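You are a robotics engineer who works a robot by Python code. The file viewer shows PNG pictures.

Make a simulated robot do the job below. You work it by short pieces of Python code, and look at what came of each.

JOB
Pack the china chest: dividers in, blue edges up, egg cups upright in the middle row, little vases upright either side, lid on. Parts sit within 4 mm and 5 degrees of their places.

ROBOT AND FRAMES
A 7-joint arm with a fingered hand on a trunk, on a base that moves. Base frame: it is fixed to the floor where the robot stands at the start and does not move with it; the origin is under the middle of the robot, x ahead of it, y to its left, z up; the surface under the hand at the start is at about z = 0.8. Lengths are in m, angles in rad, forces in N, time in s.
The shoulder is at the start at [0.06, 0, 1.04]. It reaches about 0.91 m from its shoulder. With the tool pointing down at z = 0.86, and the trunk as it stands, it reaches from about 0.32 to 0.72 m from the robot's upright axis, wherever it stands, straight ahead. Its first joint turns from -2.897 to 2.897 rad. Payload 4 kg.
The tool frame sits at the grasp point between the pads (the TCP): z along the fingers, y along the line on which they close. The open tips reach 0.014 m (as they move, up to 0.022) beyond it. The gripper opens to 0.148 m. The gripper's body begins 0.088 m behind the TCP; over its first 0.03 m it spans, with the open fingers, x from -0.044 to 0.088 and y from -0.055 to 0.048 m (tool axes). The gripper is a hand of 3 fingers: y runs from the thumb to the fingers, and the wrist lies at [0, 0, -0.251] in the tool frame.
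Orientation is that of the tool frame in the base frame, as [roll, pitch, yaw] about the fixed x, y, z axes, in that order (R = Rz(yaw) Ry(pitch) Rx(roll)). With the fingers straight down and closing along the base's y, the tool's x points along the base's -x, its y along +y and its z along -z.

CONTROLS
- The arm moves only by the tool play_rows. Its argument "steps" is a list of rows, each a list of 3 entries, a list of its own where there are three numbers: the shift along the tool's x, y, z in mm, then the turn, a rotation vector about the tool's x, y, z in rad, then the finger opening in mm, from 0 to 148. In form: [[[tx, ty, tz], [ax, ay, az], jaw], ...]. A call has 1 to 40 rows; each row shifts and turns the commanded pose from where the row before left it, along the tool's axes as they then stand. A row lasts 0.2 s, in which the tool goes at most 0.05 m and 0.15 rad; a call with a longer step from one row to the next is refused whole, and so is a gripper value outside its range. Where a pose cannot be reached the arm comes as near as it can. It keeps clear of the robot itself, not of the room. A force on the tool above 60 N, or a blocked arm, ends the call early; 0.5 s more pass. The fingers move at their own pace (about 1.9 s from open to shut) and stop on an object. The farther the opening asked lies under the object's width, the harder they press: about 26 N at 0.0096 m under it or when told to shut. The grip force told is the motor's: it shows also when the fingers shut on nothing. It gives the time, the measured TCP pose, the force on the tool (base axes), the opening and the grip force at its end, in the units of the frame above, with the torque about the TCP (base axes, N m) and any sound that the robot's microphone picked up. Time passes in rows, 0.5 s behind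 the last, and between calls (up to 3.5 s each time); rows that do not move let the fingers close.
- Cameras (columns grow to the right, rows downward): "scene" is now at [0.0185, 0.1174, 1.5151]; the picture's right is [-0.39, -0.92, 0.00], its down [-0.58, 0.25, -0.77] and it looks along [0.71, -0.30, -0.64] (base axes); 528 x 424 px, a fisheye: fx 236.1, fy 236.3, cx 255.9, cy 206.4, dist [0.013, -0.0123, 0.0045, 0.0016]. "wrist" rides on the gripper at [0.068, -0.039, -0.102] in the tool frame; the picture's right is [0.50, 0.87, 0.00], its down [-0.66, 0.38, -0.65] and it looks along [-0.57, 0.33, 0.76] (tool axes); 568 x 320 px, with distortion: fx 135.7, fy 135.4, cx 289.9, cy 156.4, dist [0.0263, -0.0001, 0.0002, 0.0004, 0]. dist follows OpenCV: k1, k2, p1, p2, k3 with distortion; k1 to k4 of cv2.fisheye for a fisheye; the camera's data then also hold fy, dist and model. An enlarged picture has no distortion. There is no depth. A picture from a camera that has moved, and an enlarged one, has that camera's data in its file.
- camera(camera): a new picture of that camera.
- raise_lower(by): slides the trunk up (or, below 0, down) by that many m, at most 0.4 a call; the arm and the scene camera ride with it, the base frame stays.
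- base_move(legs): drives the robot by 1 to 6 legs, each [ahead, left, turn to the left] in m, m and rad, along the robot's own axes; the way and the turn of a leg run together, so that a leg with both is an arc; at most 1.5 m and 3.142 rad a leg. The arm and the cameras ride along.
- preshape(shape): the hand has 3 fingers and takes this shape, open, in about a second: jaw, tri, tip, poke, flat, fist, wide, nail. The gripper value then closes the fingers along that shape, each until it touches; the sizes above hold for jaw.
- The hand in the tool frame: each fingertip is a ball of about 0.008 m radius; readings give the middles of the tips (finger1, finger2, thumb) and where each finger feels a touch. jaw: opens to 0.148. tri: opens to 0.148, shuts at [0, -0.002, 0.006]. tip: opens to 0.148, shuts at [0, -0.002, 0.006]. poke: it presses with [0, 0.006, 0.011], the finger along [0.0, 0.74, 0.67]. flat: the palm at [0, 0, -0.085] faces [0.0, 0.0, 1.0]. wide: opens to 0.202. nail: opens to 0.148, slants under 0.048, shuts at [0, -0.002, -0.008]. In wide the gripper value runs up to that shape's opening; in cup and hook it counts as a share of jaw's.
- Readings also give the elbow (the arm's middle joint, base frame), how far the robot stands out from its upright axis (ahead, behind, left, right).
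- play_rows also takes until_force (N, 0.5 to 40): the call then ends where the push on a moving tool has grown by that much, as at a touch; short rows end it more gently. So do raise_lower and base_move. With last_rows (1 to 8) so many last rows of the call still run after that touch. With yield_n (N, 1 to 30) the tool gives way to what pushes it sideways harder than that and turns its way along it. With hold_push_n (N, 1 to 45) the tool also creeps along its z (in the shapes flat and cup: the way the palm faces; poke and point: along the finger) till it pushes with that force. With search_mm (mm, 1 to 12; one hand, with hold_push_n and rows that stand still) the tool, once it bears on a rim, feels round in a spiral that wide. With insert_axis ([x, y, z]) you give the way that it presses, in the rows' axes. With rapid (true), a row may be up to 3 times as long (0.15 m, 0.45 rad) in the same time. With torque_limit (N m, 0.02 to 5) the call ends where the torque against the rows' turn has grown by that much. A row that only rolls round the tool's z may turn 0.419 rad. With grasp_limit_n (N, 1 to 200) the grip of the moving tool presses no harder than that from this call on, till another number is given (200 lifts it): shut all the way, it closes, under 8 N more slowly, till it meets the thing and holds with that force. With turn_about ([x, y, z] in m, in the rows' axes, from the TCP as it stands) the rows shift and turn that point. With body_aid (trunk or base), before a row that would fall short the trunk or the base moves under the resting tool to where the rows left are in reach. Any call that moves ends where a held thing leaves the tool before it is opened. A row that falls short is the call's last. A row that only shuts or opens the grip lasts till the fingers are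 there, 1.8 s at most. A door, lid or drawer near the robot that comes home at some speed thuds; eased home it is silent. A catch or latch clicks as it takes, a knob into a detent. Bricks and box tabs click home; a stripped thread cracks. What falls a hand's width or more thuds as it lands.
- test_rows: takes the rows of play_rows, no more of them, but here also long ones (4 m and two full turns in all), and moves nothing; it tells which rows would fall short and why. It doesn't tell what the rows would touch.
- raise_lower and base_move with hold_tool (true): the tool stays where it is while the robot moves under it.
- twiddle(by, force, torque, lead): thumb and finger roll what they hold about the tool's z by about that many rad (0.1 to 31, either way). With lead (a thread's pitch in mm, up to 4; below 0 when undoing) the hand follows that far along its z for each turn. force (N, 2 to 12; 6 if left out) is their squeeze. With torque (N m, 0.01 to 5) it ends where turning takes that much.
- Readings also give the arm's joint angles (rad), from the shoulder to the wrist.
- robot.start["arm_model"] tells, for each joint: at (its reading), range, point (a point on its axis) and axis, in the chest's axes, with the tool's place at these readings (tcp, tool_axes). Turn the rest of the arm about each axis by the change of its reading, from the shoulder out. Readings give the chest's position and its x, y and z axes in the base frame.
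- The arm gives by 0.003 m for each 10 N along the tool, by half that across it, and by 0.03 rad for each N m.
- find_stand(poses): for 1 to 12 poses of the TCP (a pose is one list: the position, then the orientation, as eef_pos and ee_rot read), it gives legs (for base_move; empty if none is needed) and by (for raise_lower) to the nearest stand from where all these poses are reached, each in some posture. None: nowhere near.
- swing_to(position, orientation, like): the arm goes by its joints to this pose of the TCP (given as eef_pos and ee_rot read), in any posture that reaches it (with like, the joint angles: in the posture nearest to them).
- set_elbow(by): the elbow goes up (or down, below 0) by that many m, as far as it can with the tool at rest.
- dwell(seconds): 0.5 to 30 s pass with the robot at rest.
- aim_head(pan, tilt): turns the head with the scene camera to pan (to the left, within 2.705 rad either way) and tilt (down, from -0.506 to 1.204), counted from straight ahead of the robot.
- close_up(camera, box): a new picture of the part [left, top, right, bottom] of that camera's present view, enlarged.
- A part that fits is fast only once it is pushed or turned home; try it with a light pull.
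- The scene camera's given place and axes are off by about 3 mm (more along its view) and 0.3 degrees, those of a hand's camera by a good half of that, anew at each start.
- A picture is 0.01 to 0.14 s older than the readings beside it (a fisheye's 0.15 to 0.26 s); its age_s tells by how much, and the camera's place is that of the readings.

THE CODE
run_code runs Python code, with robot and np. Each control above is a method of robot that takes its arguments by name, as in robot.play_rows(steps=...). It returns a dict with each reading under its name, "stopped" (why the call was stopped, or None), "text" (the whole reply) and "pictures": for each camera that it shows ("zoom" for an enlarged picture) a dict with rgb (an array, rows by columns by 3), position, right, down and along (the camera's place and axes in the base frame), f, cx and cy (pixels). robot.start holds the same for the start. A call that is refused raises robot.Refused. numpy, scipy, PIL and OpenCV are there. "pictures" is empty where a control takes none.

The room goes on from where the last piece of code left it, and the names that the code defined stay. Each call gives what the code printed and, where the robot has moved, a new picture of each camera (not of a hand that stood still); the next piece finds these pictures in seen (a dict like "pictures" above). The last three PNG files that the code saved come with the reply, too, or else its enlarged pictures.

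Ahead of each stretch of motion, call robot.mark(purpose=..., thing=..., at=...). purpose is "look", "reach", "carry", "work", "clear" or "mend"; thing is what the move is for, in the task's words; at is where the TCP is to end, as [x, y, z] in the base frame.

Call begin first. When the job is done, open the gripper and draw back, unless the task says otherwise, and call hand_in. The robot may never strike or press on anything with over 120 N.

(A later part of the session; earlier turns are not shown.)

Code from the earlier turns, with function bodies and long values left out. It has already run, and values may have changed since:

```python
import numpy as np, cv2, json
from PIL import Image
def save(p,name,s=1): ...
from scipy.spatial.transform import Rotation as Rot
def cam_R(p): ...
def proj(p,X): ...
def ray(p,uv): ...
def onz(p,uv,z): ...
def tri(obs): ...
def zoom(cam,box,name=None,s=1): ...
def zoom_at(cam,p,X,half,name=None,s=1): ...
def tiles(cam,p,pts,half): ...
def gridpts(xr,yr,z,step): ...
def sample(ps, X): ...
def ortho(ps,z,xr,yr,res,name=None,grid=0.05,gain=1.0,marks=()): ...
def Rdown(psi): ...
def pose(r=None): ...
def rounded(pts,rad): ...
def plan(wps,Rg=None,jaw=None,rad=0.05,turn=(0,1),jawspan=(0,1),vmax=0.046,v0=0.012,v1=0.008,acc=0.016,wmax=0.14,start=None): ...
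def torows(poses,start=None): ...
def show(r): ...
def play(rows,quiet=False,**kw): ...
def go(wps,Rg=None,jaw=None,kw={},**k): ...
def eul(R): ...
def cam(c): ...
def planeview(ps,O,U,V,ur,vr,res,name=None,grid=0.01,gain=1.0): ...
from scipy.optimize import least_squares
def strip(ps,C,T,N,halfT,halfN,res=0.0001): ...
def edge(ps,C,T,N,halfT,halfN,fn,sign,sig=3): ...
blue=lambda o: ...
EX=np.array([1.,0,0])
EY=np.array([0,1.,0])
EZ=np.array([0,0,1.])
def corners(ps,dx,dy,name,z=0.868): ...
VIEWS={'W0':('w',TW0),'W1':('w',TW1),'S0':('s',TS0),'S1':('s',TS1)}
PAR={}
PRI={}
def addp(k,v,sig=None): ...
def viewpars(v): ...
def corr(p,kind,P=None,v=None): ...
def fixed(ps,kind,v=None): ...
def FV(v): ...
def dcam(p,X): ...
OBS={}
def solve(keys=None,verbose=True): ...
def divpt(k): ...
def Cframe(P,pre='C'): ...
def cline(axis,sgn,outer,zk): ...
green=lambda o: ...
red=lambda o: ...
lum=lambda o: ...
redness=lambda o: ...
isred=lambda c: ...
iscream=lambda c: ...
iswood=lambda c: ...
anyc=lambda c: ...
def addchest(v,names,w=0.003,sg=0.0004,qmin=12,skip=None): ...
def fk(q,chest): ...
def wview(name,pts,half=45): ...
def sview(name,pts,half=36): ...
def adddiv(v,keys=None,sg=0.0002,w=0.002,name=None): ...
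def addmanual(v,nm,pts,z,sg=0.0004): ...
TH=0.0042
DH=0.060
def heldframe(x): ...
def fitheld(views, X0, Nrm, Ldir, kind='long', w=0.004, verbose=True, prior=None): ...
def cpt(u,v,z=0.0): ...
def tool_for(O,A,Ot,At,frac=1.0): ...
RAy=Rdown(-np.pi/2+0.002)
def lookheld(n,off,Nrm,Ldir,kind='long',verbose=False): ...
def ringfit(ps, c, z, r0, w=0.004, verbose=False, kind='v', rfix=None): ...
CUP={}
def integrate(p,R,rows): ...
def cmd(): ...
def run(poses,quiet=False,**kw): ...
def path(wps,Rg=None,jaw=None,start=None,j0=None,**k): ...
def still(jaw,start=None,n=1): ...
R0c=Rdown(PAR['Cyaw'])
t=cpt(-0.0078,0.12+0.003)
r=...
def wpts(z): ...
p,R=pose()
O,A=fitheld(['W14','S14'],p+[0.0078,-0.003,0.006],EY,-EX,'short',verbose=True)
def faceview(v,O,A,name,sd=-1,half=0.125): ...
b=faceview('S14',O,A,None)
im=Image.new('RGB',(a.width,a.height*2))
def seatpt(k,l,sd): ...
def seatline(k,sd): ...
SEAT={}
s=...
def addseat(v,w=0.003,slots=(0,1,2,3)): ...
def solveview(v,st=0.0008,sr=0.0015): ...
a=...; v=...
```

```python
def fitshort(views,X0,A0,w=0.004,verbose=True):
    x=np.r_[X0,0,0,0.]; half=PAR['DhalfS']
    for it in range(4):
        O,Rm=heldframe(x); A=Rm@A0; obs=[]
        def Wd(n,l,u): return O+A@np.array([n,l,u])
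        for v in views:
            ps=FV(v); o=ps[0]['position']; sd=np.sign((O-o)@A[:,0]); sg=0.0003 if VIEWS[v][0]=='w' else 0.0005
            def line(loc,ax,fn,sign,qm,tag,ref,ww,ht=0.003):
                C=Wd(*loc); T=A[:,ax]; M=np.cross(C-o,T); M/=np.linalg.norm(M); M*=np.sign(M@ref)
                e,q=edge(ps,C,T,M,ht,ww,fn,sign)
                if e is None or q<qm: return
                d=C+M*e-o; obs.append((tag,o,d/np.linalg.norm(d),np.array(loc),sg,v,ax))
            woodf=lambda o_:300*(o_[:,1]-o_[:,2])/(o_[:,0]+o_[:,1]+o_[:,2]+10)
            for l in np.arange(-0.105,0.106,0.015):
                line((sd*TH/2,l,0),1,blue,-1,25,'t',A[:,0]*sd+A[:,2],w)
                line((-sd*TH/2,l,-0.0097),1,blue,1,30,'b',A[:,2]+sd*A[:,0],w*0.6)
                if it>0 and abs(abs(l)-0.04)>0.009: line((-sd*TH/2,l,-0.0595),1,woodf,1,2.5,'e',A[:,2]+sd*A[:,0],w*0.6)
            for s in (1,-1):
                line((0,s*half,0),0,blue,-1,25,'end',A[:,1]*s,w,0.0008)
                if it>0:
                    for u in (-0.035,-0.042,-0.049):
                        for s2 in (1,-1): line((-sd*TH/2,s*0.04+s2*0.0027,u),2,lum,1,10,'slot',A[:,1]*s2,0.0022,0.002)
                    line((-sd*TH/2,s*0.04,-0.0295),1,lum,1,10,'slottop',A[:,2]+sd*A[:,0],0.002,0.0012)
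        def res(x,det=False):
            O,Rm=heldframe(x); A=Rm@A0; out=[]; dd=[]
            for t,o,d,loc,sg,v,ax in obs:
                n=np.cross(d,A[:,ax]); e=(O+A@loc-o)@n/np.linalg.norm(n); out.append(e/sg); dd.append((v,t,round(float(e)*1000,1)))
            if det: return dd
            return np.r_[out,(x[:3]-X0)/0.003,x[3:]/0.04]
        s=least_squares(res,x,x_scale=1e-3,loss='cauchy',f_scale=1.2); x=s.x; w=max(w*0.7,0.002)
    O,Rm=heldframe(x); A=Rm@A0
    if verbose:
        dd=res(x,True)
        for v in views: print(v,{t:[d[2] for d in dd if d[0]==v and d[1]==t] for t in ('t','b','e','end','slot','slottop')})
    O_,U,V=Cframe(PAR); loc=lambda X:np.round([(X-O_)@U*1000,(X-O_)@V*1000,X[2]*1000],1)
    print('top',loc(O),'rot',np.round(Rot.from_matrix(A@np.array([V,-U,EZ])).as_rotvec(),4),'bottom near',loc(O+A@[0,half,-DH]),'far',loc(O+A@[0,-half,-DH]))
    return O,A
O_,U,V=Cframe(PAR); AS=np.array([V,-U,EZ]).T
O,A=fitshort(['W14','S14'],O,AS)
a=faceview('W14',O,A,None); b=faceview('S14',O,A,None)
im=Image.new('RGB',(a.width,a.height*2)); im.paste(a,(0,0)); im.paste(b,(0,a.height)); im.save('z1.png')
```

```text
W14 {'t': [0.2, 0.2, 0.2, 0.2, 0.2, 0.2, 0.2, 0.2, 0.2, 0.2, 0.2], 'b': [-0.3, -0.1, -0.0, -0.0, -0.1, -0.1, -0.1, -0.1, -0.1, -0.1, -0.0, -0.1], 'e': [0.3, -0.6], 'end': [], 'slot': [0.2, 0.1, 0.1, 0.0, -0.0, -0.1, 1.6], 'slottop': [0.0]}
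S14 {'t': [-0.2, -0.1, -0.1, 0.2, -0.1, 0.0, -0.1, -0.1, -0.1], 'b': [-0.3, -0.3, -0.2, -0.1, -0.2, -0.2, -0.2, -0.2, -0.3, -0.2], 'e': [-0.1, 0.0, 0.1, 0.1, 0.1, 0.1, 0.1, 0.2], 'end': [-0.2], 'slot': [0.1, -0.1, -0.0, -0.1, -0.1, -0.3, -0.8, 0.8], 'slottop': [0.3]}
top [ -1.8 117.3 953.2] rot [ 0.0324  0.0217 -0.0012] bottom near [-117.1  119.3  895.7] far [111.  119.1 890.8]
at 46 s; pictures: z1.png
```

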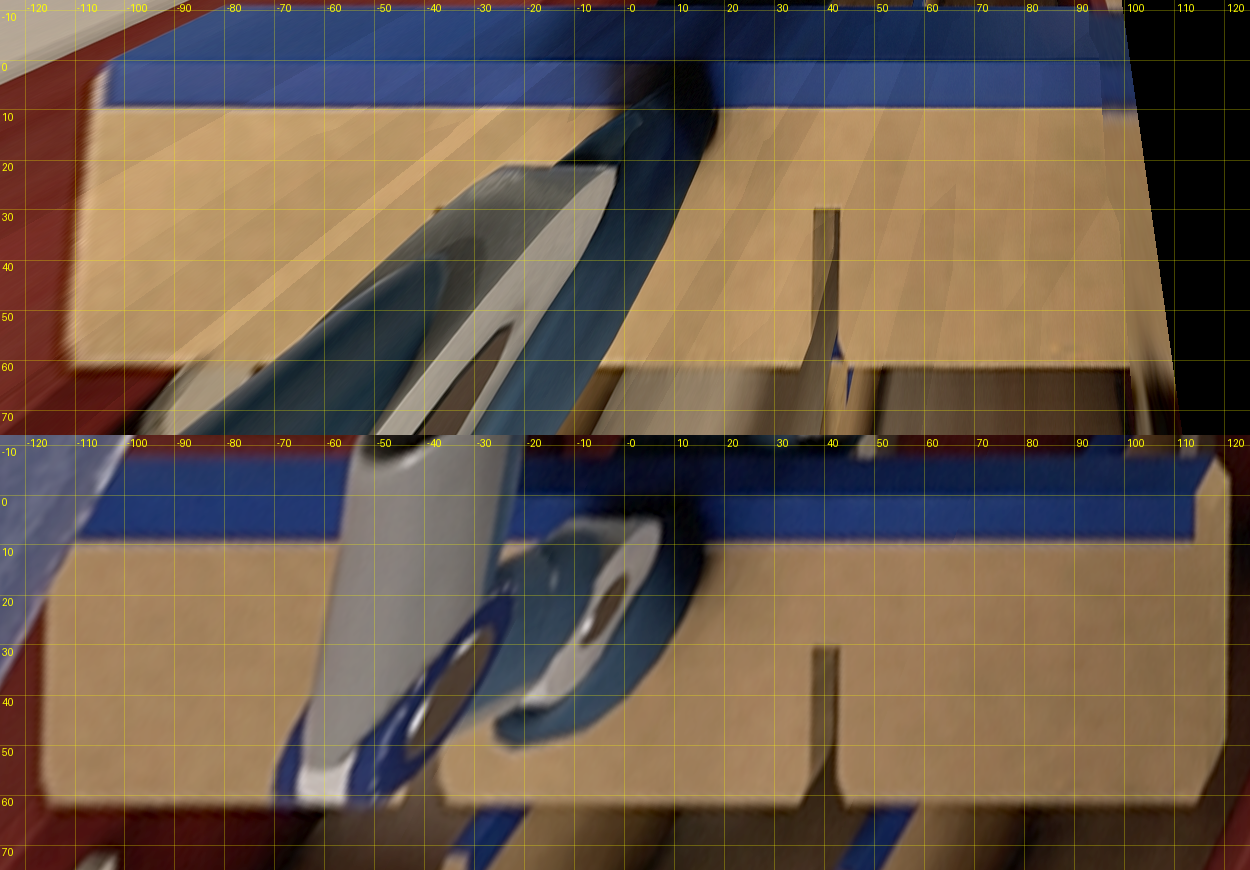

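```python
MOUNT_T=np.array([0.0680,-0.0389,-0.1017]); MOUNT_R=Rot.from_rotvec([-0.6444,-0.3729,1.0007]).as_matrix()
def toolfromview(v):
    # tool pose from the (per-view corrected) reported camera pose
    p=VIEWS[v][1][0]; Rc=cam_R(p).T
    t=np.array([PAR[v+'_t'+a] for a in 'xyz']); w=np.array([PAR[v+'_r'+a] for a in 'xyz'])
    o=p['position']+Rc@t; Rc=Rc@Rot.from_rotvec(w).as_matrix(); R=Rc@MOUNT_R.T
    return o-R@MOUNT_T,R
def fitshort(views,X0,A0,w=0.005,verbose=True,pri=(0.002,0.0006,0.0008)):
    x=np.r_[X0,0,0,0.]; half=PAR['DhalfS']
    for it in range(4):
        O,Rm=heldframe(x); A=Rm@A0; obs=[]
        def Wd(n,l,u): return O+A@np.array([n,l,u])
        for v in views:
            ps=FV(v); o=ps[0]['position']; sd=np.sign((O-o)@A[:,0]); sg=0.0003 if VIEWS[v][0]=='w' else 0.0005
            def line(loc,ax,fn,sign,qm,tag,ref,ww,ht=0.003,k=1):
                C=Wd(*loc); T=A[:,ax]; M=np.cross(C-o,T); M/=np.linalg.norm(M); M*=np.sign(M@ref)
                e,q=edge(ps,C,T,M,ht,ww,fn,sign)
                if e is None or q<qm: return
                d=C+M*e-o; obs.append((tag,o,d/np.linalg.norm(d),np.array(loc),sg*k,v,ax))
            woodf=lambda o_:300*(o_[:,1]-o_[:,2])/(o_[:,0]+o_[:,1]+o_[:,2]+10)
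            for l in np.arange(-0.105,0.106,0.015):
                line((sd*TH/2,l,0),1,blue,-1,25,'t',A[:,0]*sd+A[:,2],w,k=2)
                line((-sd*TH/2,l,-0.0097),1,blue,1,30,'b',A[:,2]+sd*A[:,0],w*0.6,k=2)
                if it>0 and abs(abs(l)-0.04)>0.009: line((-sd*TH/2,l,-0.0598),1,woodf,1,2.5,'e',A[:,2]+sd*A[:,0],w*0.6,k=2)
            for s in (1,-1):
                line((0,s*half,0),0,blue,-1,25,'end',A[:,1]*s,w,0.0008)
                line((-sd*TH/2,s*half,-0.005),2,blue,-1,25,'end',A[:,1]*s,w,0.002)
                if it>0:
                    for u in (-0.035,-0.042,-0.049):
                        for s2 in (1,-1): line((-sd*TH/2,s*0.04+s2*0.0027,u),2,lum,1,10,'slot',A[:,1]*s2,0.0025,0.002,k=1.5)
                    line((-sd*TH/2,s*0.04,-0.0295),1,lum,1,10,'slottop',A[:,2]+sd*A[:,0],0.002,0.0012)
        def res(x,det=False):
            O,Rm=heldframe(x); A=Rm@A0; out=[]; dd=[]
            for t,o,d,loc,sg,v,ax in obs:
                n=np.cross(d,A[:,ax]); e=(O+A@loc-o)@n/np.linalg.norm(n); out.append(e/sg); dd.append((v,t,round(float(e)*1000,1)))
            if det: return dd
            out=np.array(out); out=np.sign(out)*np.sqrt(2*np.log1p(out**2/2)+1e-18)
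            return np.r_[out,(x[:3]-X0)/np.array(pri),x[3:]/0.04]
        s=least_squares(res,x,x_scale=1e-3); x=s.x; w=max(w*0.7,0.002)
    O,Rm=heldframe(x); A=Rm@A0
    if verbose:
        dd=res(x,True)
        for v in views: print(v,{t:[d[2] for d in dd if d[0]==v and d[1]==t] for t in ('t','b','e','end','slot','slottop')})
    O_,U,V=Cframe(PAR); loc=lambda X:np.round([(X-O_)@U*1000,(X-O_)@V*1000,X[2]*1000],1)
    print('prior',loc(X0),'top',loc(O),'rot',np.round(Rot.from_matrix(A@np.array([V,-U,EZ])).as_rotvec(),4),'bottom near',loc(O+A@[0,half,-DH]),'far',loc(O+A@[0,-half,-DH]))
    return O,A
def both(vs,O,A):
    ims=[faceview(v,O,A,None) for v in vs]; im=Image.new('RGB',(ims[0].width,ims[0].height*len(ims)))
    for i,a in enumerate(ims): im.paste(a,(0,i*a.height))
    im.save('z1.png')
pv,Rv=toolfromview('W14'); print(pv,pose()[0])
O,A=fitshort(['W14','S14'],pv+Rv@[-0.0078,-0.0025,-0.0050],AS)
both(['W14','S14'],O,A)
```

```text
[0.41498482 0.44787829 0.94167196] [0.4149 0.4473 0.9412]
W14 {'t': [0.1, 0.1, 0.1, 0.2, 0.2, 0.1, 0.1, 0.1, 0.2, 0.2, 0.2, 0.2], 'b': [0.1, 0.1, 0.1, 0.1, 0.1, 0.1, 0.1, -0.3, 0.1, 0.1, 0.1, 0.1, 0.1], 'e': [0.5, -0.0, 0.1, 0.4, -0.1, 0.3, 0.2, 0.3, 0.3], 'end': [-0.1, -0.3], 'slot': [0.2, -0.0, 0.1, -0.0, 0.1, -0.0, 1.9, 1.6, 1.6], 'slottop': [-0.0, -0.2]}
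S14 {'t': [-1.2, -1.1, -1.1, -0.9, -0.8, -0.9, -0.9, -0.9], 'b': [], 'e': [-0.1, -0.1, -0.2, -0.4, 0.1, -0.0, 0.1, -0.4, 0.1, 0.2, 0.2], 'end': [-1.0, -0.2], 'slot': [0.0, -0.1, 0.0, -0.2, -0.1, -0.2, 0.9, 1.0, -0.1], 'slottop': [-0.9, 0.2]}
prior [ -1.  119.9 946.7] top [-4.000e-01  1.193e+02  9.481e+02] rot [0.0102 0.029  0.0017] bottom near [-116.2  119.7  891.4] far [111.8 120.2 884.8]
at 46 s; pictures: z1.png
```

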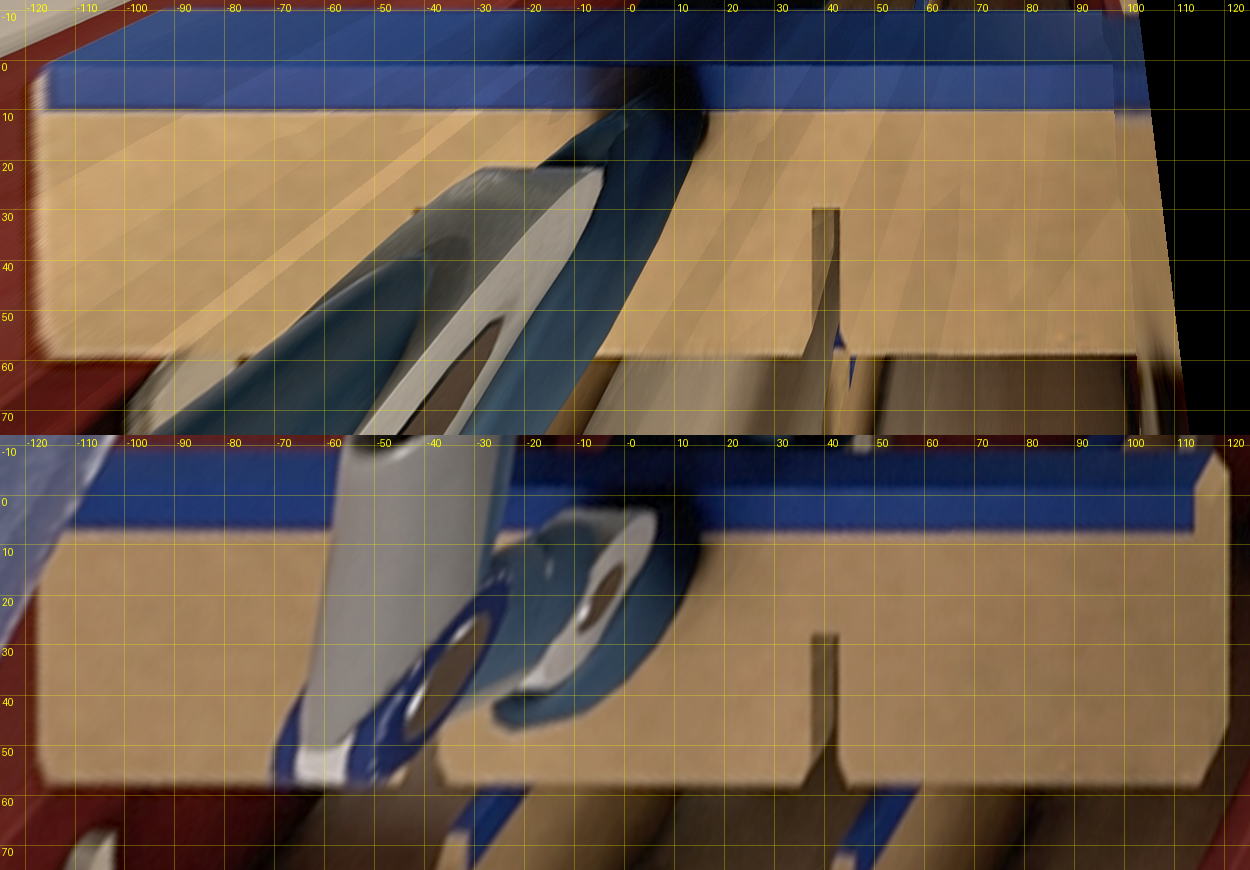

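```python
def cmd_for(O,A,Ot,At,frac=1.0):
    p,R=cmd(); dR=Rot.from_rotvec(Rot.from_matrix(At@A.T).as_rotvec()*frac).as_matrix()
    b=O-A[:,2]*DH; bt=Ot-At[:,2]*DH
    return bt+dR@(p-b),dR@R
def lookshort(n,slot,loc,verbose=False,wp=None):
    y=cpt(0,slot)[1]
    v=wview('W%d'%n,gridpts((0.34,0.56),(y-0.09,y+0.09),0.86,0.045)+wpts(0))
    s=sview('S%d'%n,gridpts((0.3,0.56),(max(0.15,y-0.12),min(0.54,y+0.12)),0.88,0.08))
    free=[i for i in range(4) if i not in DONE]
    addseat('W%d'%n,slots=free); addchest('W%d'%n,['farfloor','farin','leftout','leftin'],0.003); solveview('W%d'%n)
    pv,Rv=toolfromview('W%d'%n)
    O,A=fitshort(['W%d'%n,'S%d'%n],pv+Rv@loc[0],Rv@loc[1],verbose=verbose)
    both(['W%d'%n,'S%d'%n],O,A)
    return O,A,(Rv.T@(O-pv),Rv.T@A)
DONE=[]
loc=(Rv.T@(O-pv),Rv.T@A)
pt,Rt=cmd_for(O,A,cpt(0,0.1198,0.869+DH),AS,0.9)
p,R=cmd(); print(pt,p)
ps=path([[pt[0],pt[1],p[2]-0.003],pt],Rt,0,rad=0.003,turn=(0,0.3),vmax=0.005,v0=0.003,v1=0.003)
r=run(ps+still(0,ps[-1][:2]),until_force=5)
O,A,loc=lookshort(15,0.12,loc,True)
```

```text
[0.41683719 0.44794377 0.92176282] [0.41602764 0.44760344 0.94103   ]
t 48.2 pos [0.4153 0.4483 0.9217] psi -0.0028 zaxis [ 0.026  -0.0097 -0.9996] F [-1.6, -0.3, 0.0] T [-0.01, -0.03, -0.03] gap 0.0033 grip 26.1 stopped stopped in row 6: the force on the tool changed by as much as was asked; the commanded pose now lies on the row's line, as far along as the tool got
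    touch: [-, -, [0.0, -0.0045, 0.0051]] | joints allow a turn about the tool's z of: [4.014, -2.793] | stopped in row 6: the force on the tool changed by as much as was asked; the commanded pose now lies on the row's line, as far along as the tool got
W15 44 cam in tool [ 0.0683 -0.0377 -0.1019]
W15 {'farfloor': [0.9, 0.7, 0.7, 0.5, 0.6], 'farin': [0.7, 0.5, 0.1, 0.2, 0.2], 'leftout': [-0.1, -0.1, -0.0], 'leftin': [-0.5, 1.4, 1.5, -0.3, 0.4]}
W15 n 25 bad 0 corr [-0.4 -0.3 -1.1  0.6  0.9  0.7]
W15 {'t': [0.0, 0.0, 0.0, 0.1, 0.1, 0.0, 0.0, 0.1, 0.0, 0.1, 0.1, 0.1, 0.1], 'b': [-0.0, -0.0, 0.0, 0.0, -0.0, -0.0, 0.0, -0.2, 0.1, 0.0, 0.1, 0.1, 0.0], 'e': [0.1, 0.4, -0.3, -0.1, -0.3, 0.2, -0.2, -0.1, 0.3], 'end': [-0.1, -0.2], 'slot': [0.1, -0.1, 0.1, -0.0, 0.1, -0.0, 1.4, 0.2], 'slottop': [-0.1, -0.2]}
S15 {'t': [0.0, -0.0, 0.0, 0.2, -0.1, -0.1, -0.0, 0.1, 0.0], 'b': [-0.2, -0.2, -0.2, -0.3, -0.3, -0.3, -0.3, -0.1, -0.1, -0.1], 'e': [0.7, 0.5, 0.3, 0.1, 0.6, 0.8, 0.6, 0.6, 0.8, 0.7, 0.5], 'end': [-0.2, -0.3], 'slot': [0.1, 0.0, 0.1, 0.0, 0.2, 0.1, 0.8, 0.4], 'slottop': [-0.1]}
prior [ -1.1 120.2 929.1] top [ -2.1 120.2 929.3] rot [-0.0109 -0.0555 -0.005 ] bottom near [-112.7  120.1  863. ] far [115.1 119.  875.7]
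at 48 s; pictures: scene, wrist, z1.png
```

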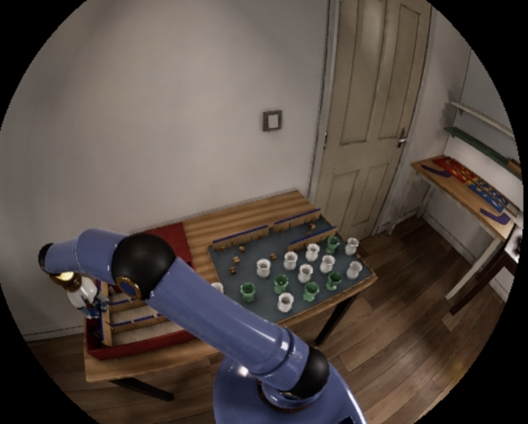

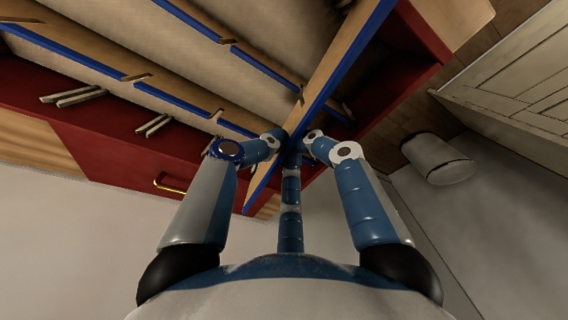

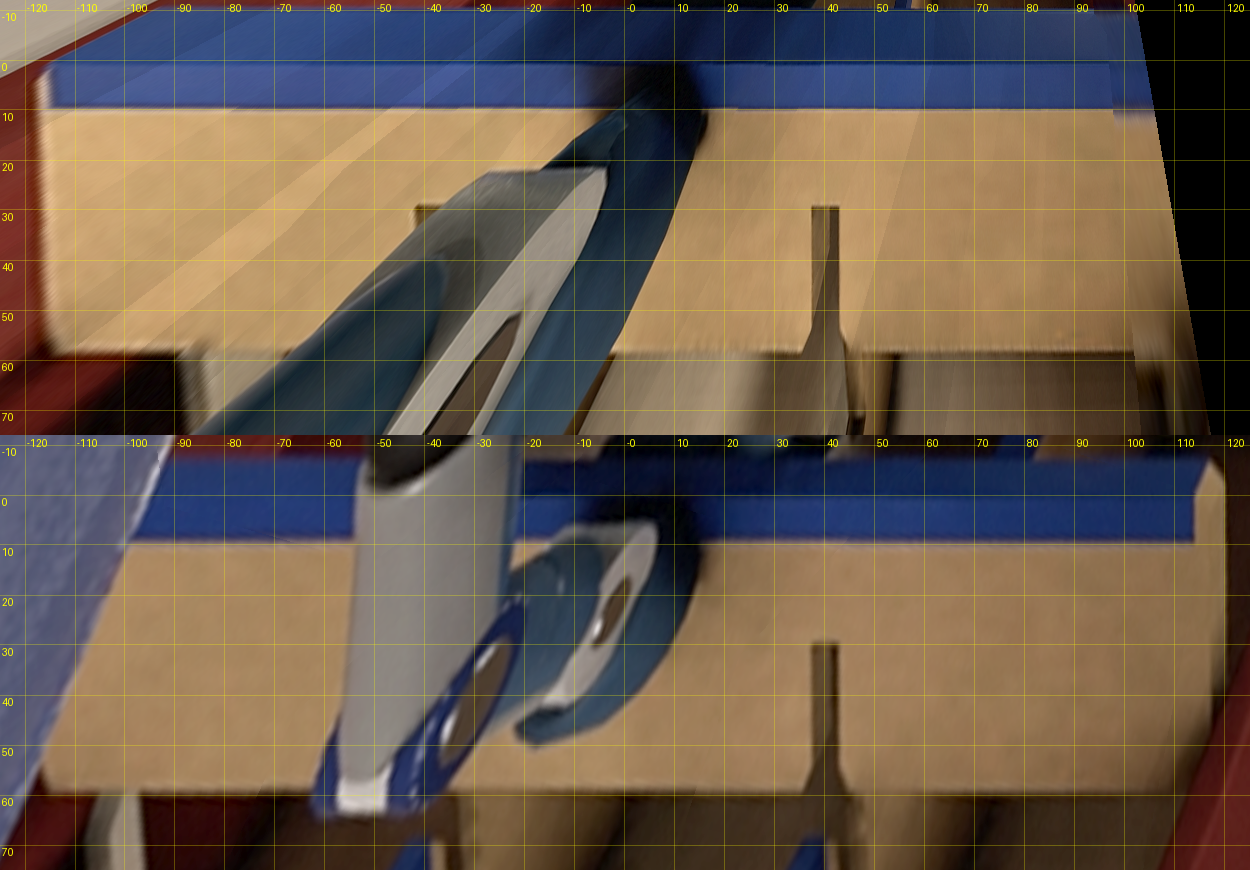

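```python
robot.mark(purpose='mend',thing='first short divider',at=[0.4165,0.448,0.92])
p,R=cmd(); print(p,pose()[0])
pt,Rt=cmd_for(O,A,cpt(-0.0004,0.1198,0.8685+DH),AS,0.9)
print(pt)
ps=[]
for f,dz in ((0.15,0.0015),(0.4,0.0015),(0.7,0.0007),(1,0),(1,0)):
    Rk=Rot.from_rotvec(Rot.from_matrix(Rt@R.T).as_rotvec()*f).as_matrix()@R
    pk=p+(pt-p)*f+np.array([-0.0012*(1-f),0,dz]); ps.append((pk,Rk,0))
r=run(ps,until_force=6)
O,A,loc=lookshort(16,0.12,loc,True)
```

```text
[0.41683719 0.44794377 0.92176282] [0.4153 0.4483 0.9217]
[0.41783011 0.44765074 0.92126821]
t 49.7 pos [0.4166 0.4505 0.9227] psi 0.0025 zaxis [-0.024   0.0025 -0.9997] F [0.5, 0.4, -0.3] T [-0.05, 0.0, 0.01] gap 0.0033 grip 26.4 stopped None
    touch: [-, -, [-0.0005, -0.0043, 0.0055]] | joints allow a turn about the tool's z of: [4.014, -2.793]
    err mm [-1.2  2.8  1.4] [ 1.7  0.4 -1.6]
W16 44 cam in tool [ 0.0673 -0.0406 -0.1003]
W16 {'farfloor': [0.2, 0.1, 0.3, 0.2], 'farin': [-0.1, 0.1, -0.3, -0.1], 'leftout': [-0.3, -0.3, -0.4], 'leftin': [-0.7, 1.0, 1.2, 0.2, 0.0]}
W16 n 23 bad 0 corr [ 0.1 -0.1 -1.   0.8 -0.2 -0.3]
W16 {'t': [0.1, 0.1, 0.1, 0.2, 0.2, 0.2, 0.2, 0.2, 0.2, 0.3, 0.2, 0.3], 'b': [0.1, 0.1, 0.1, 0.1, 0.1, 0.0, 0.1, 0.1, 0.1, 0.1, 0.1, 0.1], 'e': [0.5, -0.3, -0.1, -0.3, -0.3, 0.1, 0.2, 0.2, 0.2], 'end': [0.1, -0.2], 'slot': [0.1, -0.1, 0.1, -0.1, 0.1, -0.1, 1.5, 1.8, -0.8], 'slottop': [-0.1, -0.3]}
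S16 {'t': [-0.5, -0.5, -0.5, -0.2, -0.4, -0.5, -0.5, -0.3, -0.3], 'b': [-0.6, -0.6, -0.5, -0.6, -0.6, -0.6, -0.4, -0.4, -0.4], 'e': [-0.1, 0.0, -0.4, 0.4, 0.5, 0.5, 0.4, 0.6, 0.6, 0.5, 0.3], 'end': [-0.2, -0.0, -0.7, -0.0], 'slot': [0.3, 0.1, 0.3, 0.1, 0.2, 0.1, -0.2, -0.1, 0.0], 'slottop': [-0.5]}
prior [3.000e-01 1.203e+02 9.284e+02] top [9.000e-01 1.201e+02 9.290e+02] rot [0.0029 0.0475 0.0087] bottom near [-115.9  119.3  874.4] far [112.  121.3 863.6]
at 50 s; pictures: scene, wrist, z1.png
```

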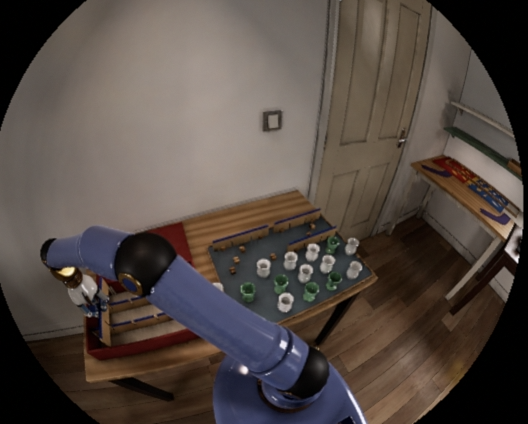

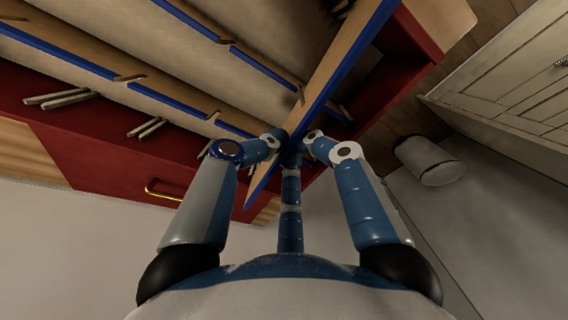

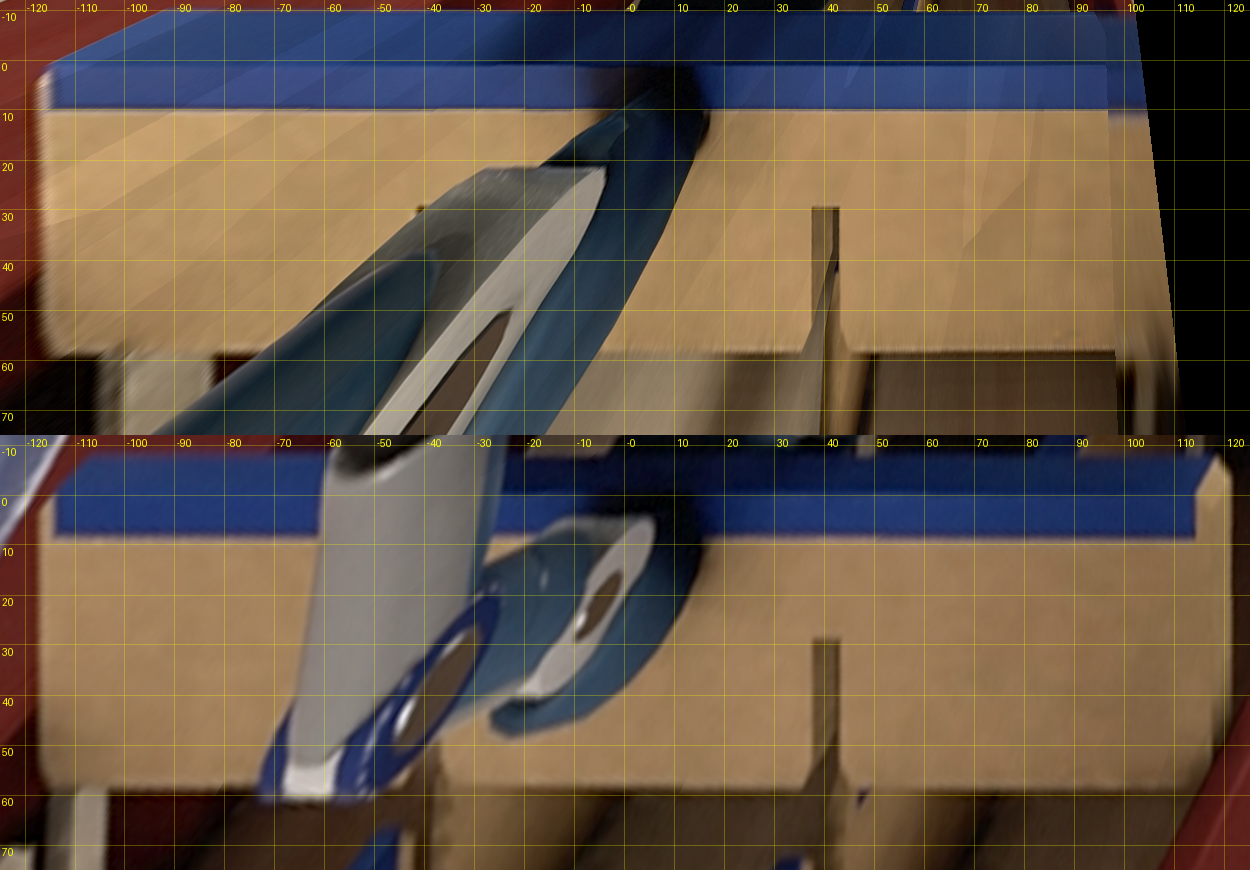

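```python
p,R=cmd()
pt,Rt=cmd_for(O,A,cpt(-0.0003,0.1196,0.867+DH),AS,0.95)
print(p,pt)
ps=[]
for f in (0.15,0.4,0.65,0.88,1,1):
    Rk=Rot.from_rotvec(Rot.from_matrix(Rt@R.T).as_rotvec()*f).as_matrix()@R
    ps.append((p+(pt-p)*f,Rk,0))
r=run(ps,until_force=6)
O,A,loc=lookshort(17,0.12,loc,True)
```

```text
[0.41764559 0.44807813 0.92148298] [0.41698817 0.44758613 0.9192019 ]
t 51.1 pos [0.4176 0.447  0.92  ] psi -0.0047 zaxis [ 0.018  -0.0067 -0.9998] F [0.0, -1.2, -0.4] T [-0.01, 0.01, -0.01] gap 0.0033 grip 25.5 stopped None
    touch: [-, -, [-0.0002, -0.0051, 0.0051]] | joints allow a turn about the tool's z of: [4.014, -2.793]
    err mm [ 0.6 -0.6  0.8] [-5.   3.4 -0.3]
W17 44 cam in tool [ 0.069  -0.0376 -0.1011]
W17 {'farfloor': [0.4, 0.1, -0.0, -0.1, 0.3], 'farin': [-0.4, -0.2, -0.3, -0.3, 0.1], 'leftout': [0.7, 0.7, 0.7], 'leftin': [0.3, 2.1, 2.2, 1.1, 1.1]}
W17 n 25 bad 0 corr [-0.8 -0.3 -1.1  1.3 -0.1 -0.3]
W17 {'t': [0.0, 0.1, 0.1, 0.1, 0.1, 0.2, 0.2, 0.3, 0.3, 0.4, 0.4, 0.4], 'b': [-0.0, -0.0, -0.0, 0.0, 0.0, 0.0, 0.1, 0.1, 0.1, 0.1, 0.2, 0.2], 'e': [0.0, 0.5, 0.1, -0.3, -0.4, 0.3, -0.1, 0.1, 0.4], 'end': [0.1, -0.1], 'slot': [-0.1, -0.1, -0.1, -0.2, -0.1, -0.2, 1.8, -0.8], 'slottop': [-0.1, -0.3]}
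S17 {'t': [-0.5, -0.4, -0.5, -0.3, -0.3, -0.8, -0.7, -0.8, -0.6, -0.7], 'b': [-0.5, -0.5, -0.5, -0.5], 'e': [0.0, 0.0, 0.1, 0.1, 0.1, -0.0, 0.0, -0.0, -0.1, -0.2], 'end': [-0.2, 0.3], 'slot': [0.6, 0.5, 0.6, 0.5, 0.6, 0.5, -1.5, 0.8, -1.0], 'slottop': [-0.8]}
prior [3.000e-01 1.185e+02 9.274e+02] top [1.000e-01 1.183e+02 9.281e+02] rot [-0.0054  0.0136  0.0019] bottom near [-114.8  117.8  869.7] far [113.3 118.2 866.6]
at 51 s; pictures: scene, wrist, z1.png
```

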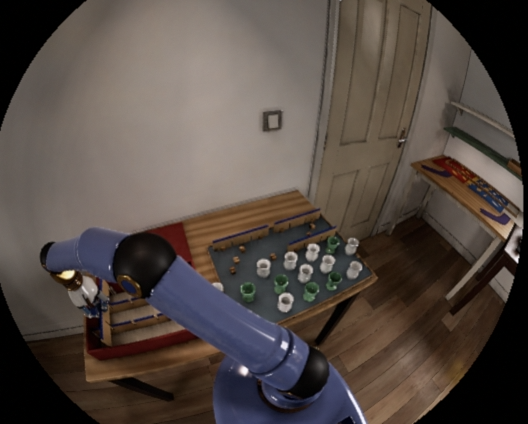

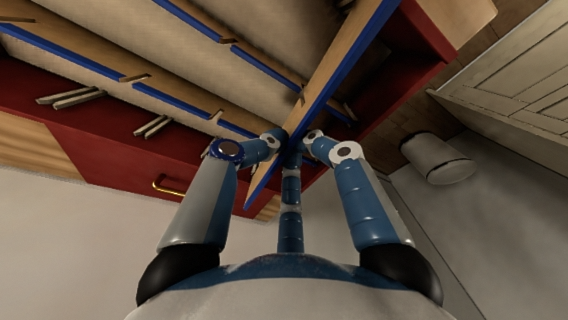

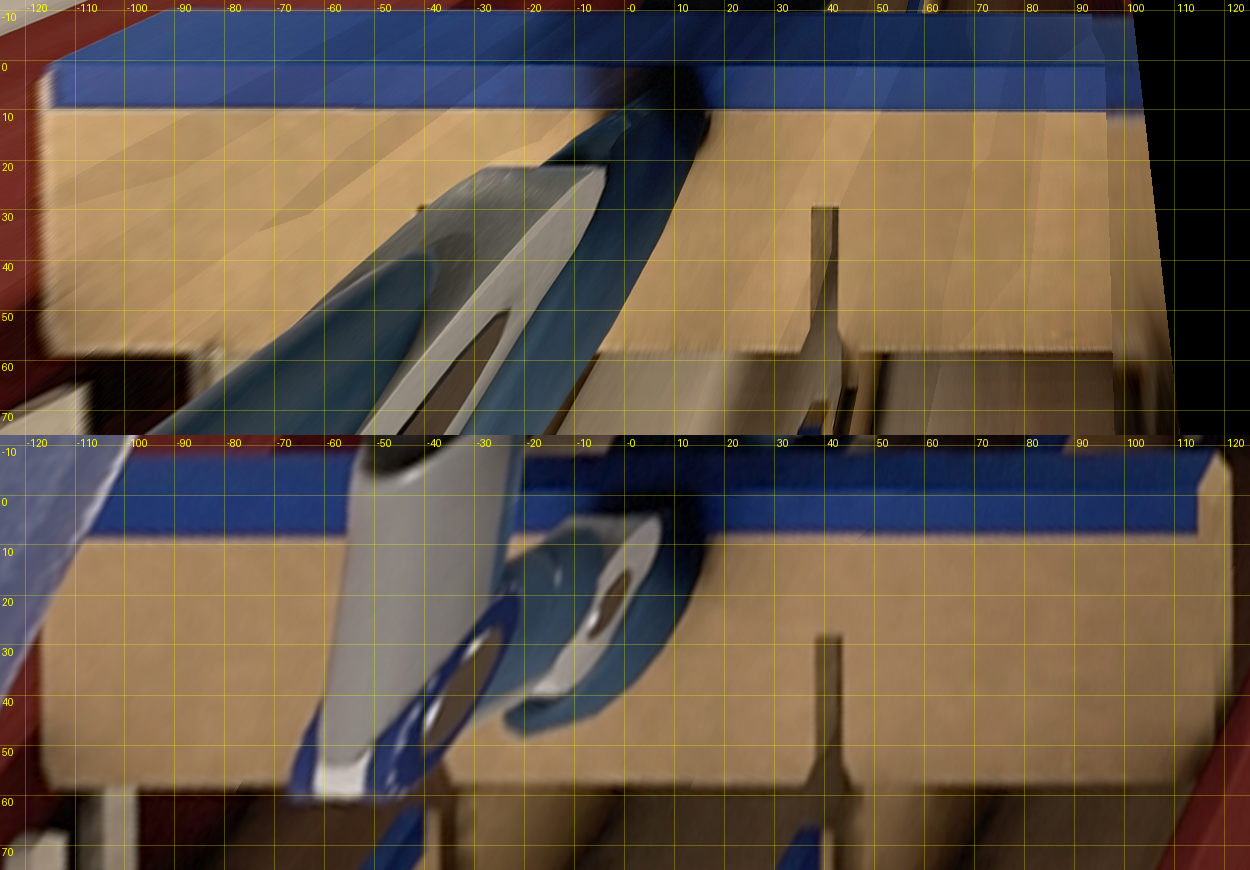

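```python
p,R=cmd()
pt=p+np.array([0.0002,0.0014,-0.0635])
robot.mark(purpose='work',thing='first short divider',at=pt.tolist())
Rt=Rot.from_rotvec([0.003,-0.006,0]).as_matrix()@R
ps=path([[pt[0],pt[1],p[2]-0.002],pt],Rt,0,rad=0.002,turn=(0,0.1),vmax=0.005,v0=0.003,v1=0.004)
r=run(ps,until_force=12)
DONE=[0]
O,A,loc=lookshort(18,0.12,loc,True)
ortho(FV('S18'),0.866,(0.28,0.58),(0.2,0.56),0.0004,'z2.png',0.02,1.4);
```

```text
t 54.1 pos [0.4177 0.4483 0.859 ] psi -0.0066 zaxis [ 2.300e-02  4.000e-04 -9.997e-01] F [0.3, -2.5, 10.6] T [-0.06, 0.01, 0.01] gap 0.0034 grip 26.6 stopped None
    touch: [-, -, [0.0002, -0.0048, 0.0051]] | joints allow a turn about the tool's z of: [4.189, -2.793]
    err mm [ 0.4 -0.6  3.2] [-0.1  3.9 -2.1]
W18 44 cam in tool [ 0.0688 -0.0385 -0.1016]
W18 {'farfloor': [], 'farin': [-0.2, -0.2, -0.6, -0.0], 'leftout': [0.4, 1.0], 'leftin': [-0.6]}
W18 n 12 bad 0 corr [-0.3 -0.4 -1.   0.5  0.9 -1.3]
W18 {'t': [-0.0, -0.0, -0.0, -0.0, -0.0, 0.0, 0.0, 0.0, 0.1, 0.1, 0.0, 0.1], 'b': [0.0, 0.1, 0.0, 0.0, -0.0, 0.1, -0.0, -0.0, -0.0, -0.0, -0.0], 'e': [0.2, -0.1, 0.1, 0.0, -0.4, -0.3], 'end': [0.1, 0.0], 'slot': [0.3, 0.1, 0.0, 1.3, -0.5, -1.2], 'slottop': [-1.1]}
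S18 {'t': [-0.1, -0.2, -0.1, 0.1, -0.0, 0.1, 0.2, 0.2, 0.3], 'b': [-0.2, -0.2, -0.1, -0.1, -0.1, -0.1, 0.1, 0.1, 0.2, 0.2], 'e': [0.2, 0.1, 0.3, 0.3], 'end': [-0.1], 'slot': [-0.1, -0.2, -0.3, -0.2, 0.1], 'slottop': []}
prior [  0.  119.3 867.6] top [7.000e-01 1.195e+02 8.674e+02] rot [0.0058 0.0122 0.0054] bottom near [-114.1  119.2  808.8] far [114.1 120.5 806.1]
at 54 s; pictures: scene, wrist, z1.png, z2.png
```

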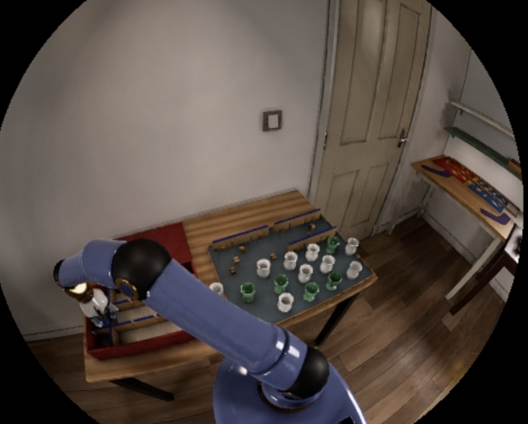

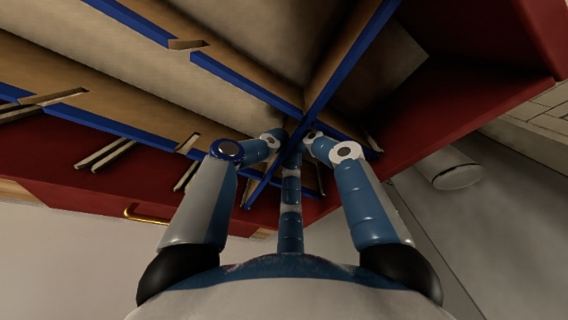

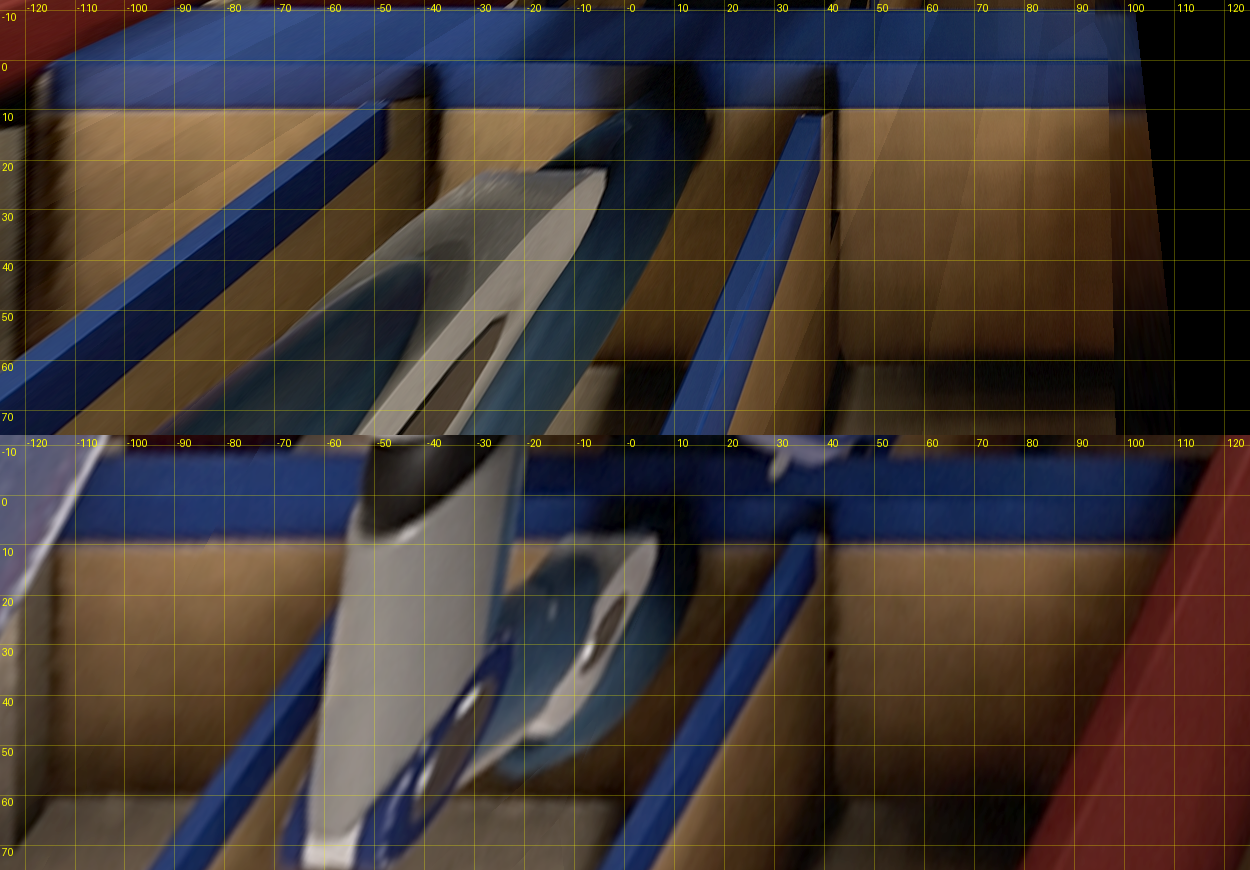

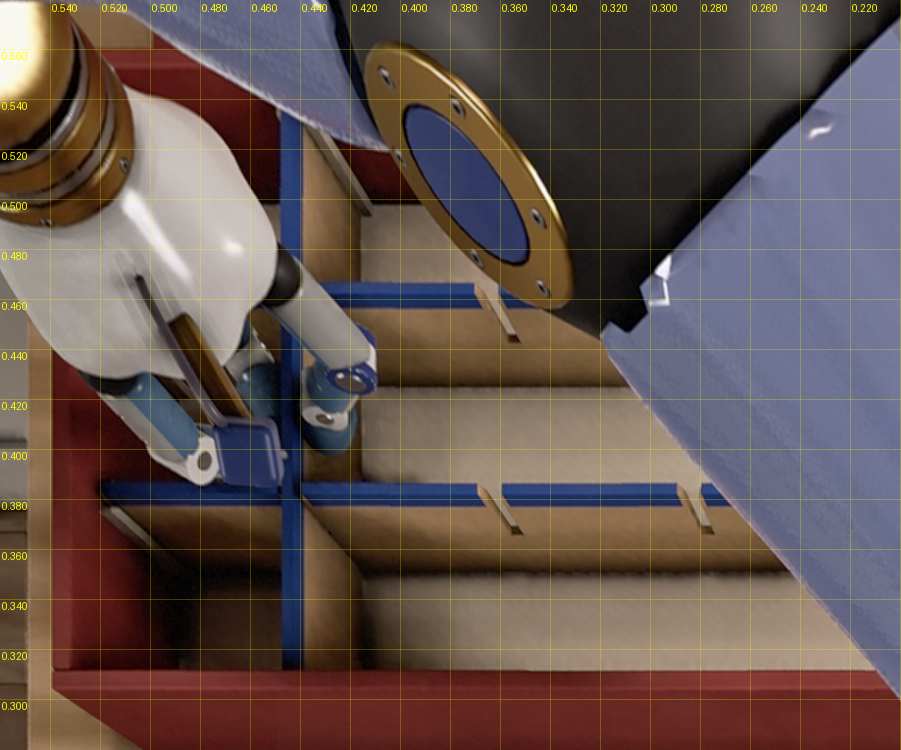

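```python
robot.mark(purpose='clear',thing='first short divider',at=[0.4177,0.4483,0.93])
p,R=cmd(); q=p+[0,0,0.0025]
r=run([(q,R,0),(q,R,14)])
g=np.array([PAR['r1bx']-0.0021+0.0034,PAR['r1by'],0.861])
robot.mark(purpose='reach',thing='second short divider',at=g.tolist())
p,R=cmd()
r=run(path([[p[0]+0.002,p[1],0.93],[g[0],g[1],0.93],[g[0],g[1],0.885]],RAy,26,rad=[0.04,0.035],turn=(0.08,0.75),jawspan=(0.01,0.1),v0=0.008,v1=0.008,acc=0.016))
print(g,r['fingertips'])
v=wview('W19',gridpts((0.42,0.63),(-0.47,-0.25),0.865,0.05))
s=sview('S19',gridpts((0.3,0.56),(0.15,0.54),0.86,0.08))
ortho(v,0.8665,(0.41,0.64),(-0.5,-0.22),0.0003,'z1.png',0.01,1.4)
ortho(s,0.8665,(0.28,0.58),(0.1,0.56),0.0004,'z2.png',0.02,1.4);
```

```text
t 55.6 pos [0.417  0.4478 0.8585] psi -0.0066 zaxis [ 2.100e-02  5.000e-04 -9.998e-01] F [3.3, -0.6, 1.0] T [0.07, 0.05, -0.02] gap 0.0138 grip 0.0 stopped None
    touch: [[0.0323, 0.0157, -0.0077], -, -] | joints allow a turn about the tool's z of: [4.189, -2.793]
    err mm [-0.3 -1.1  0.2] [-0.1  5.9 -2.1]
t 60.6 pos [ 0.4991 -0.342   0.8834] psi -1.5676 zaxis [ 0.0026  0.     -1.    ] F [0.3, -0.2, 0.3] T [0.01, 0.0, -0.01] gap 0.0265 grip 0.0 stopped None
    joints allow a turn about the tool's z of: [4.189, -2.793]
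    err mm [ 0.3  0.4 -1.6] [ 0.  -2.6  1.2]
[ 0.49876637 -0.34237566  0.861     ] [[0.018, 0.0101, 0.0063], [-0.0176, 0.0096, 0.0055], [0.0002, -0.0211, 0.0058]]
W19 25 cam in tool [ 0.0675 -0.039  -0.1027]
at 61 s; pictures: scene, wrist, z1.png, z2.png
```

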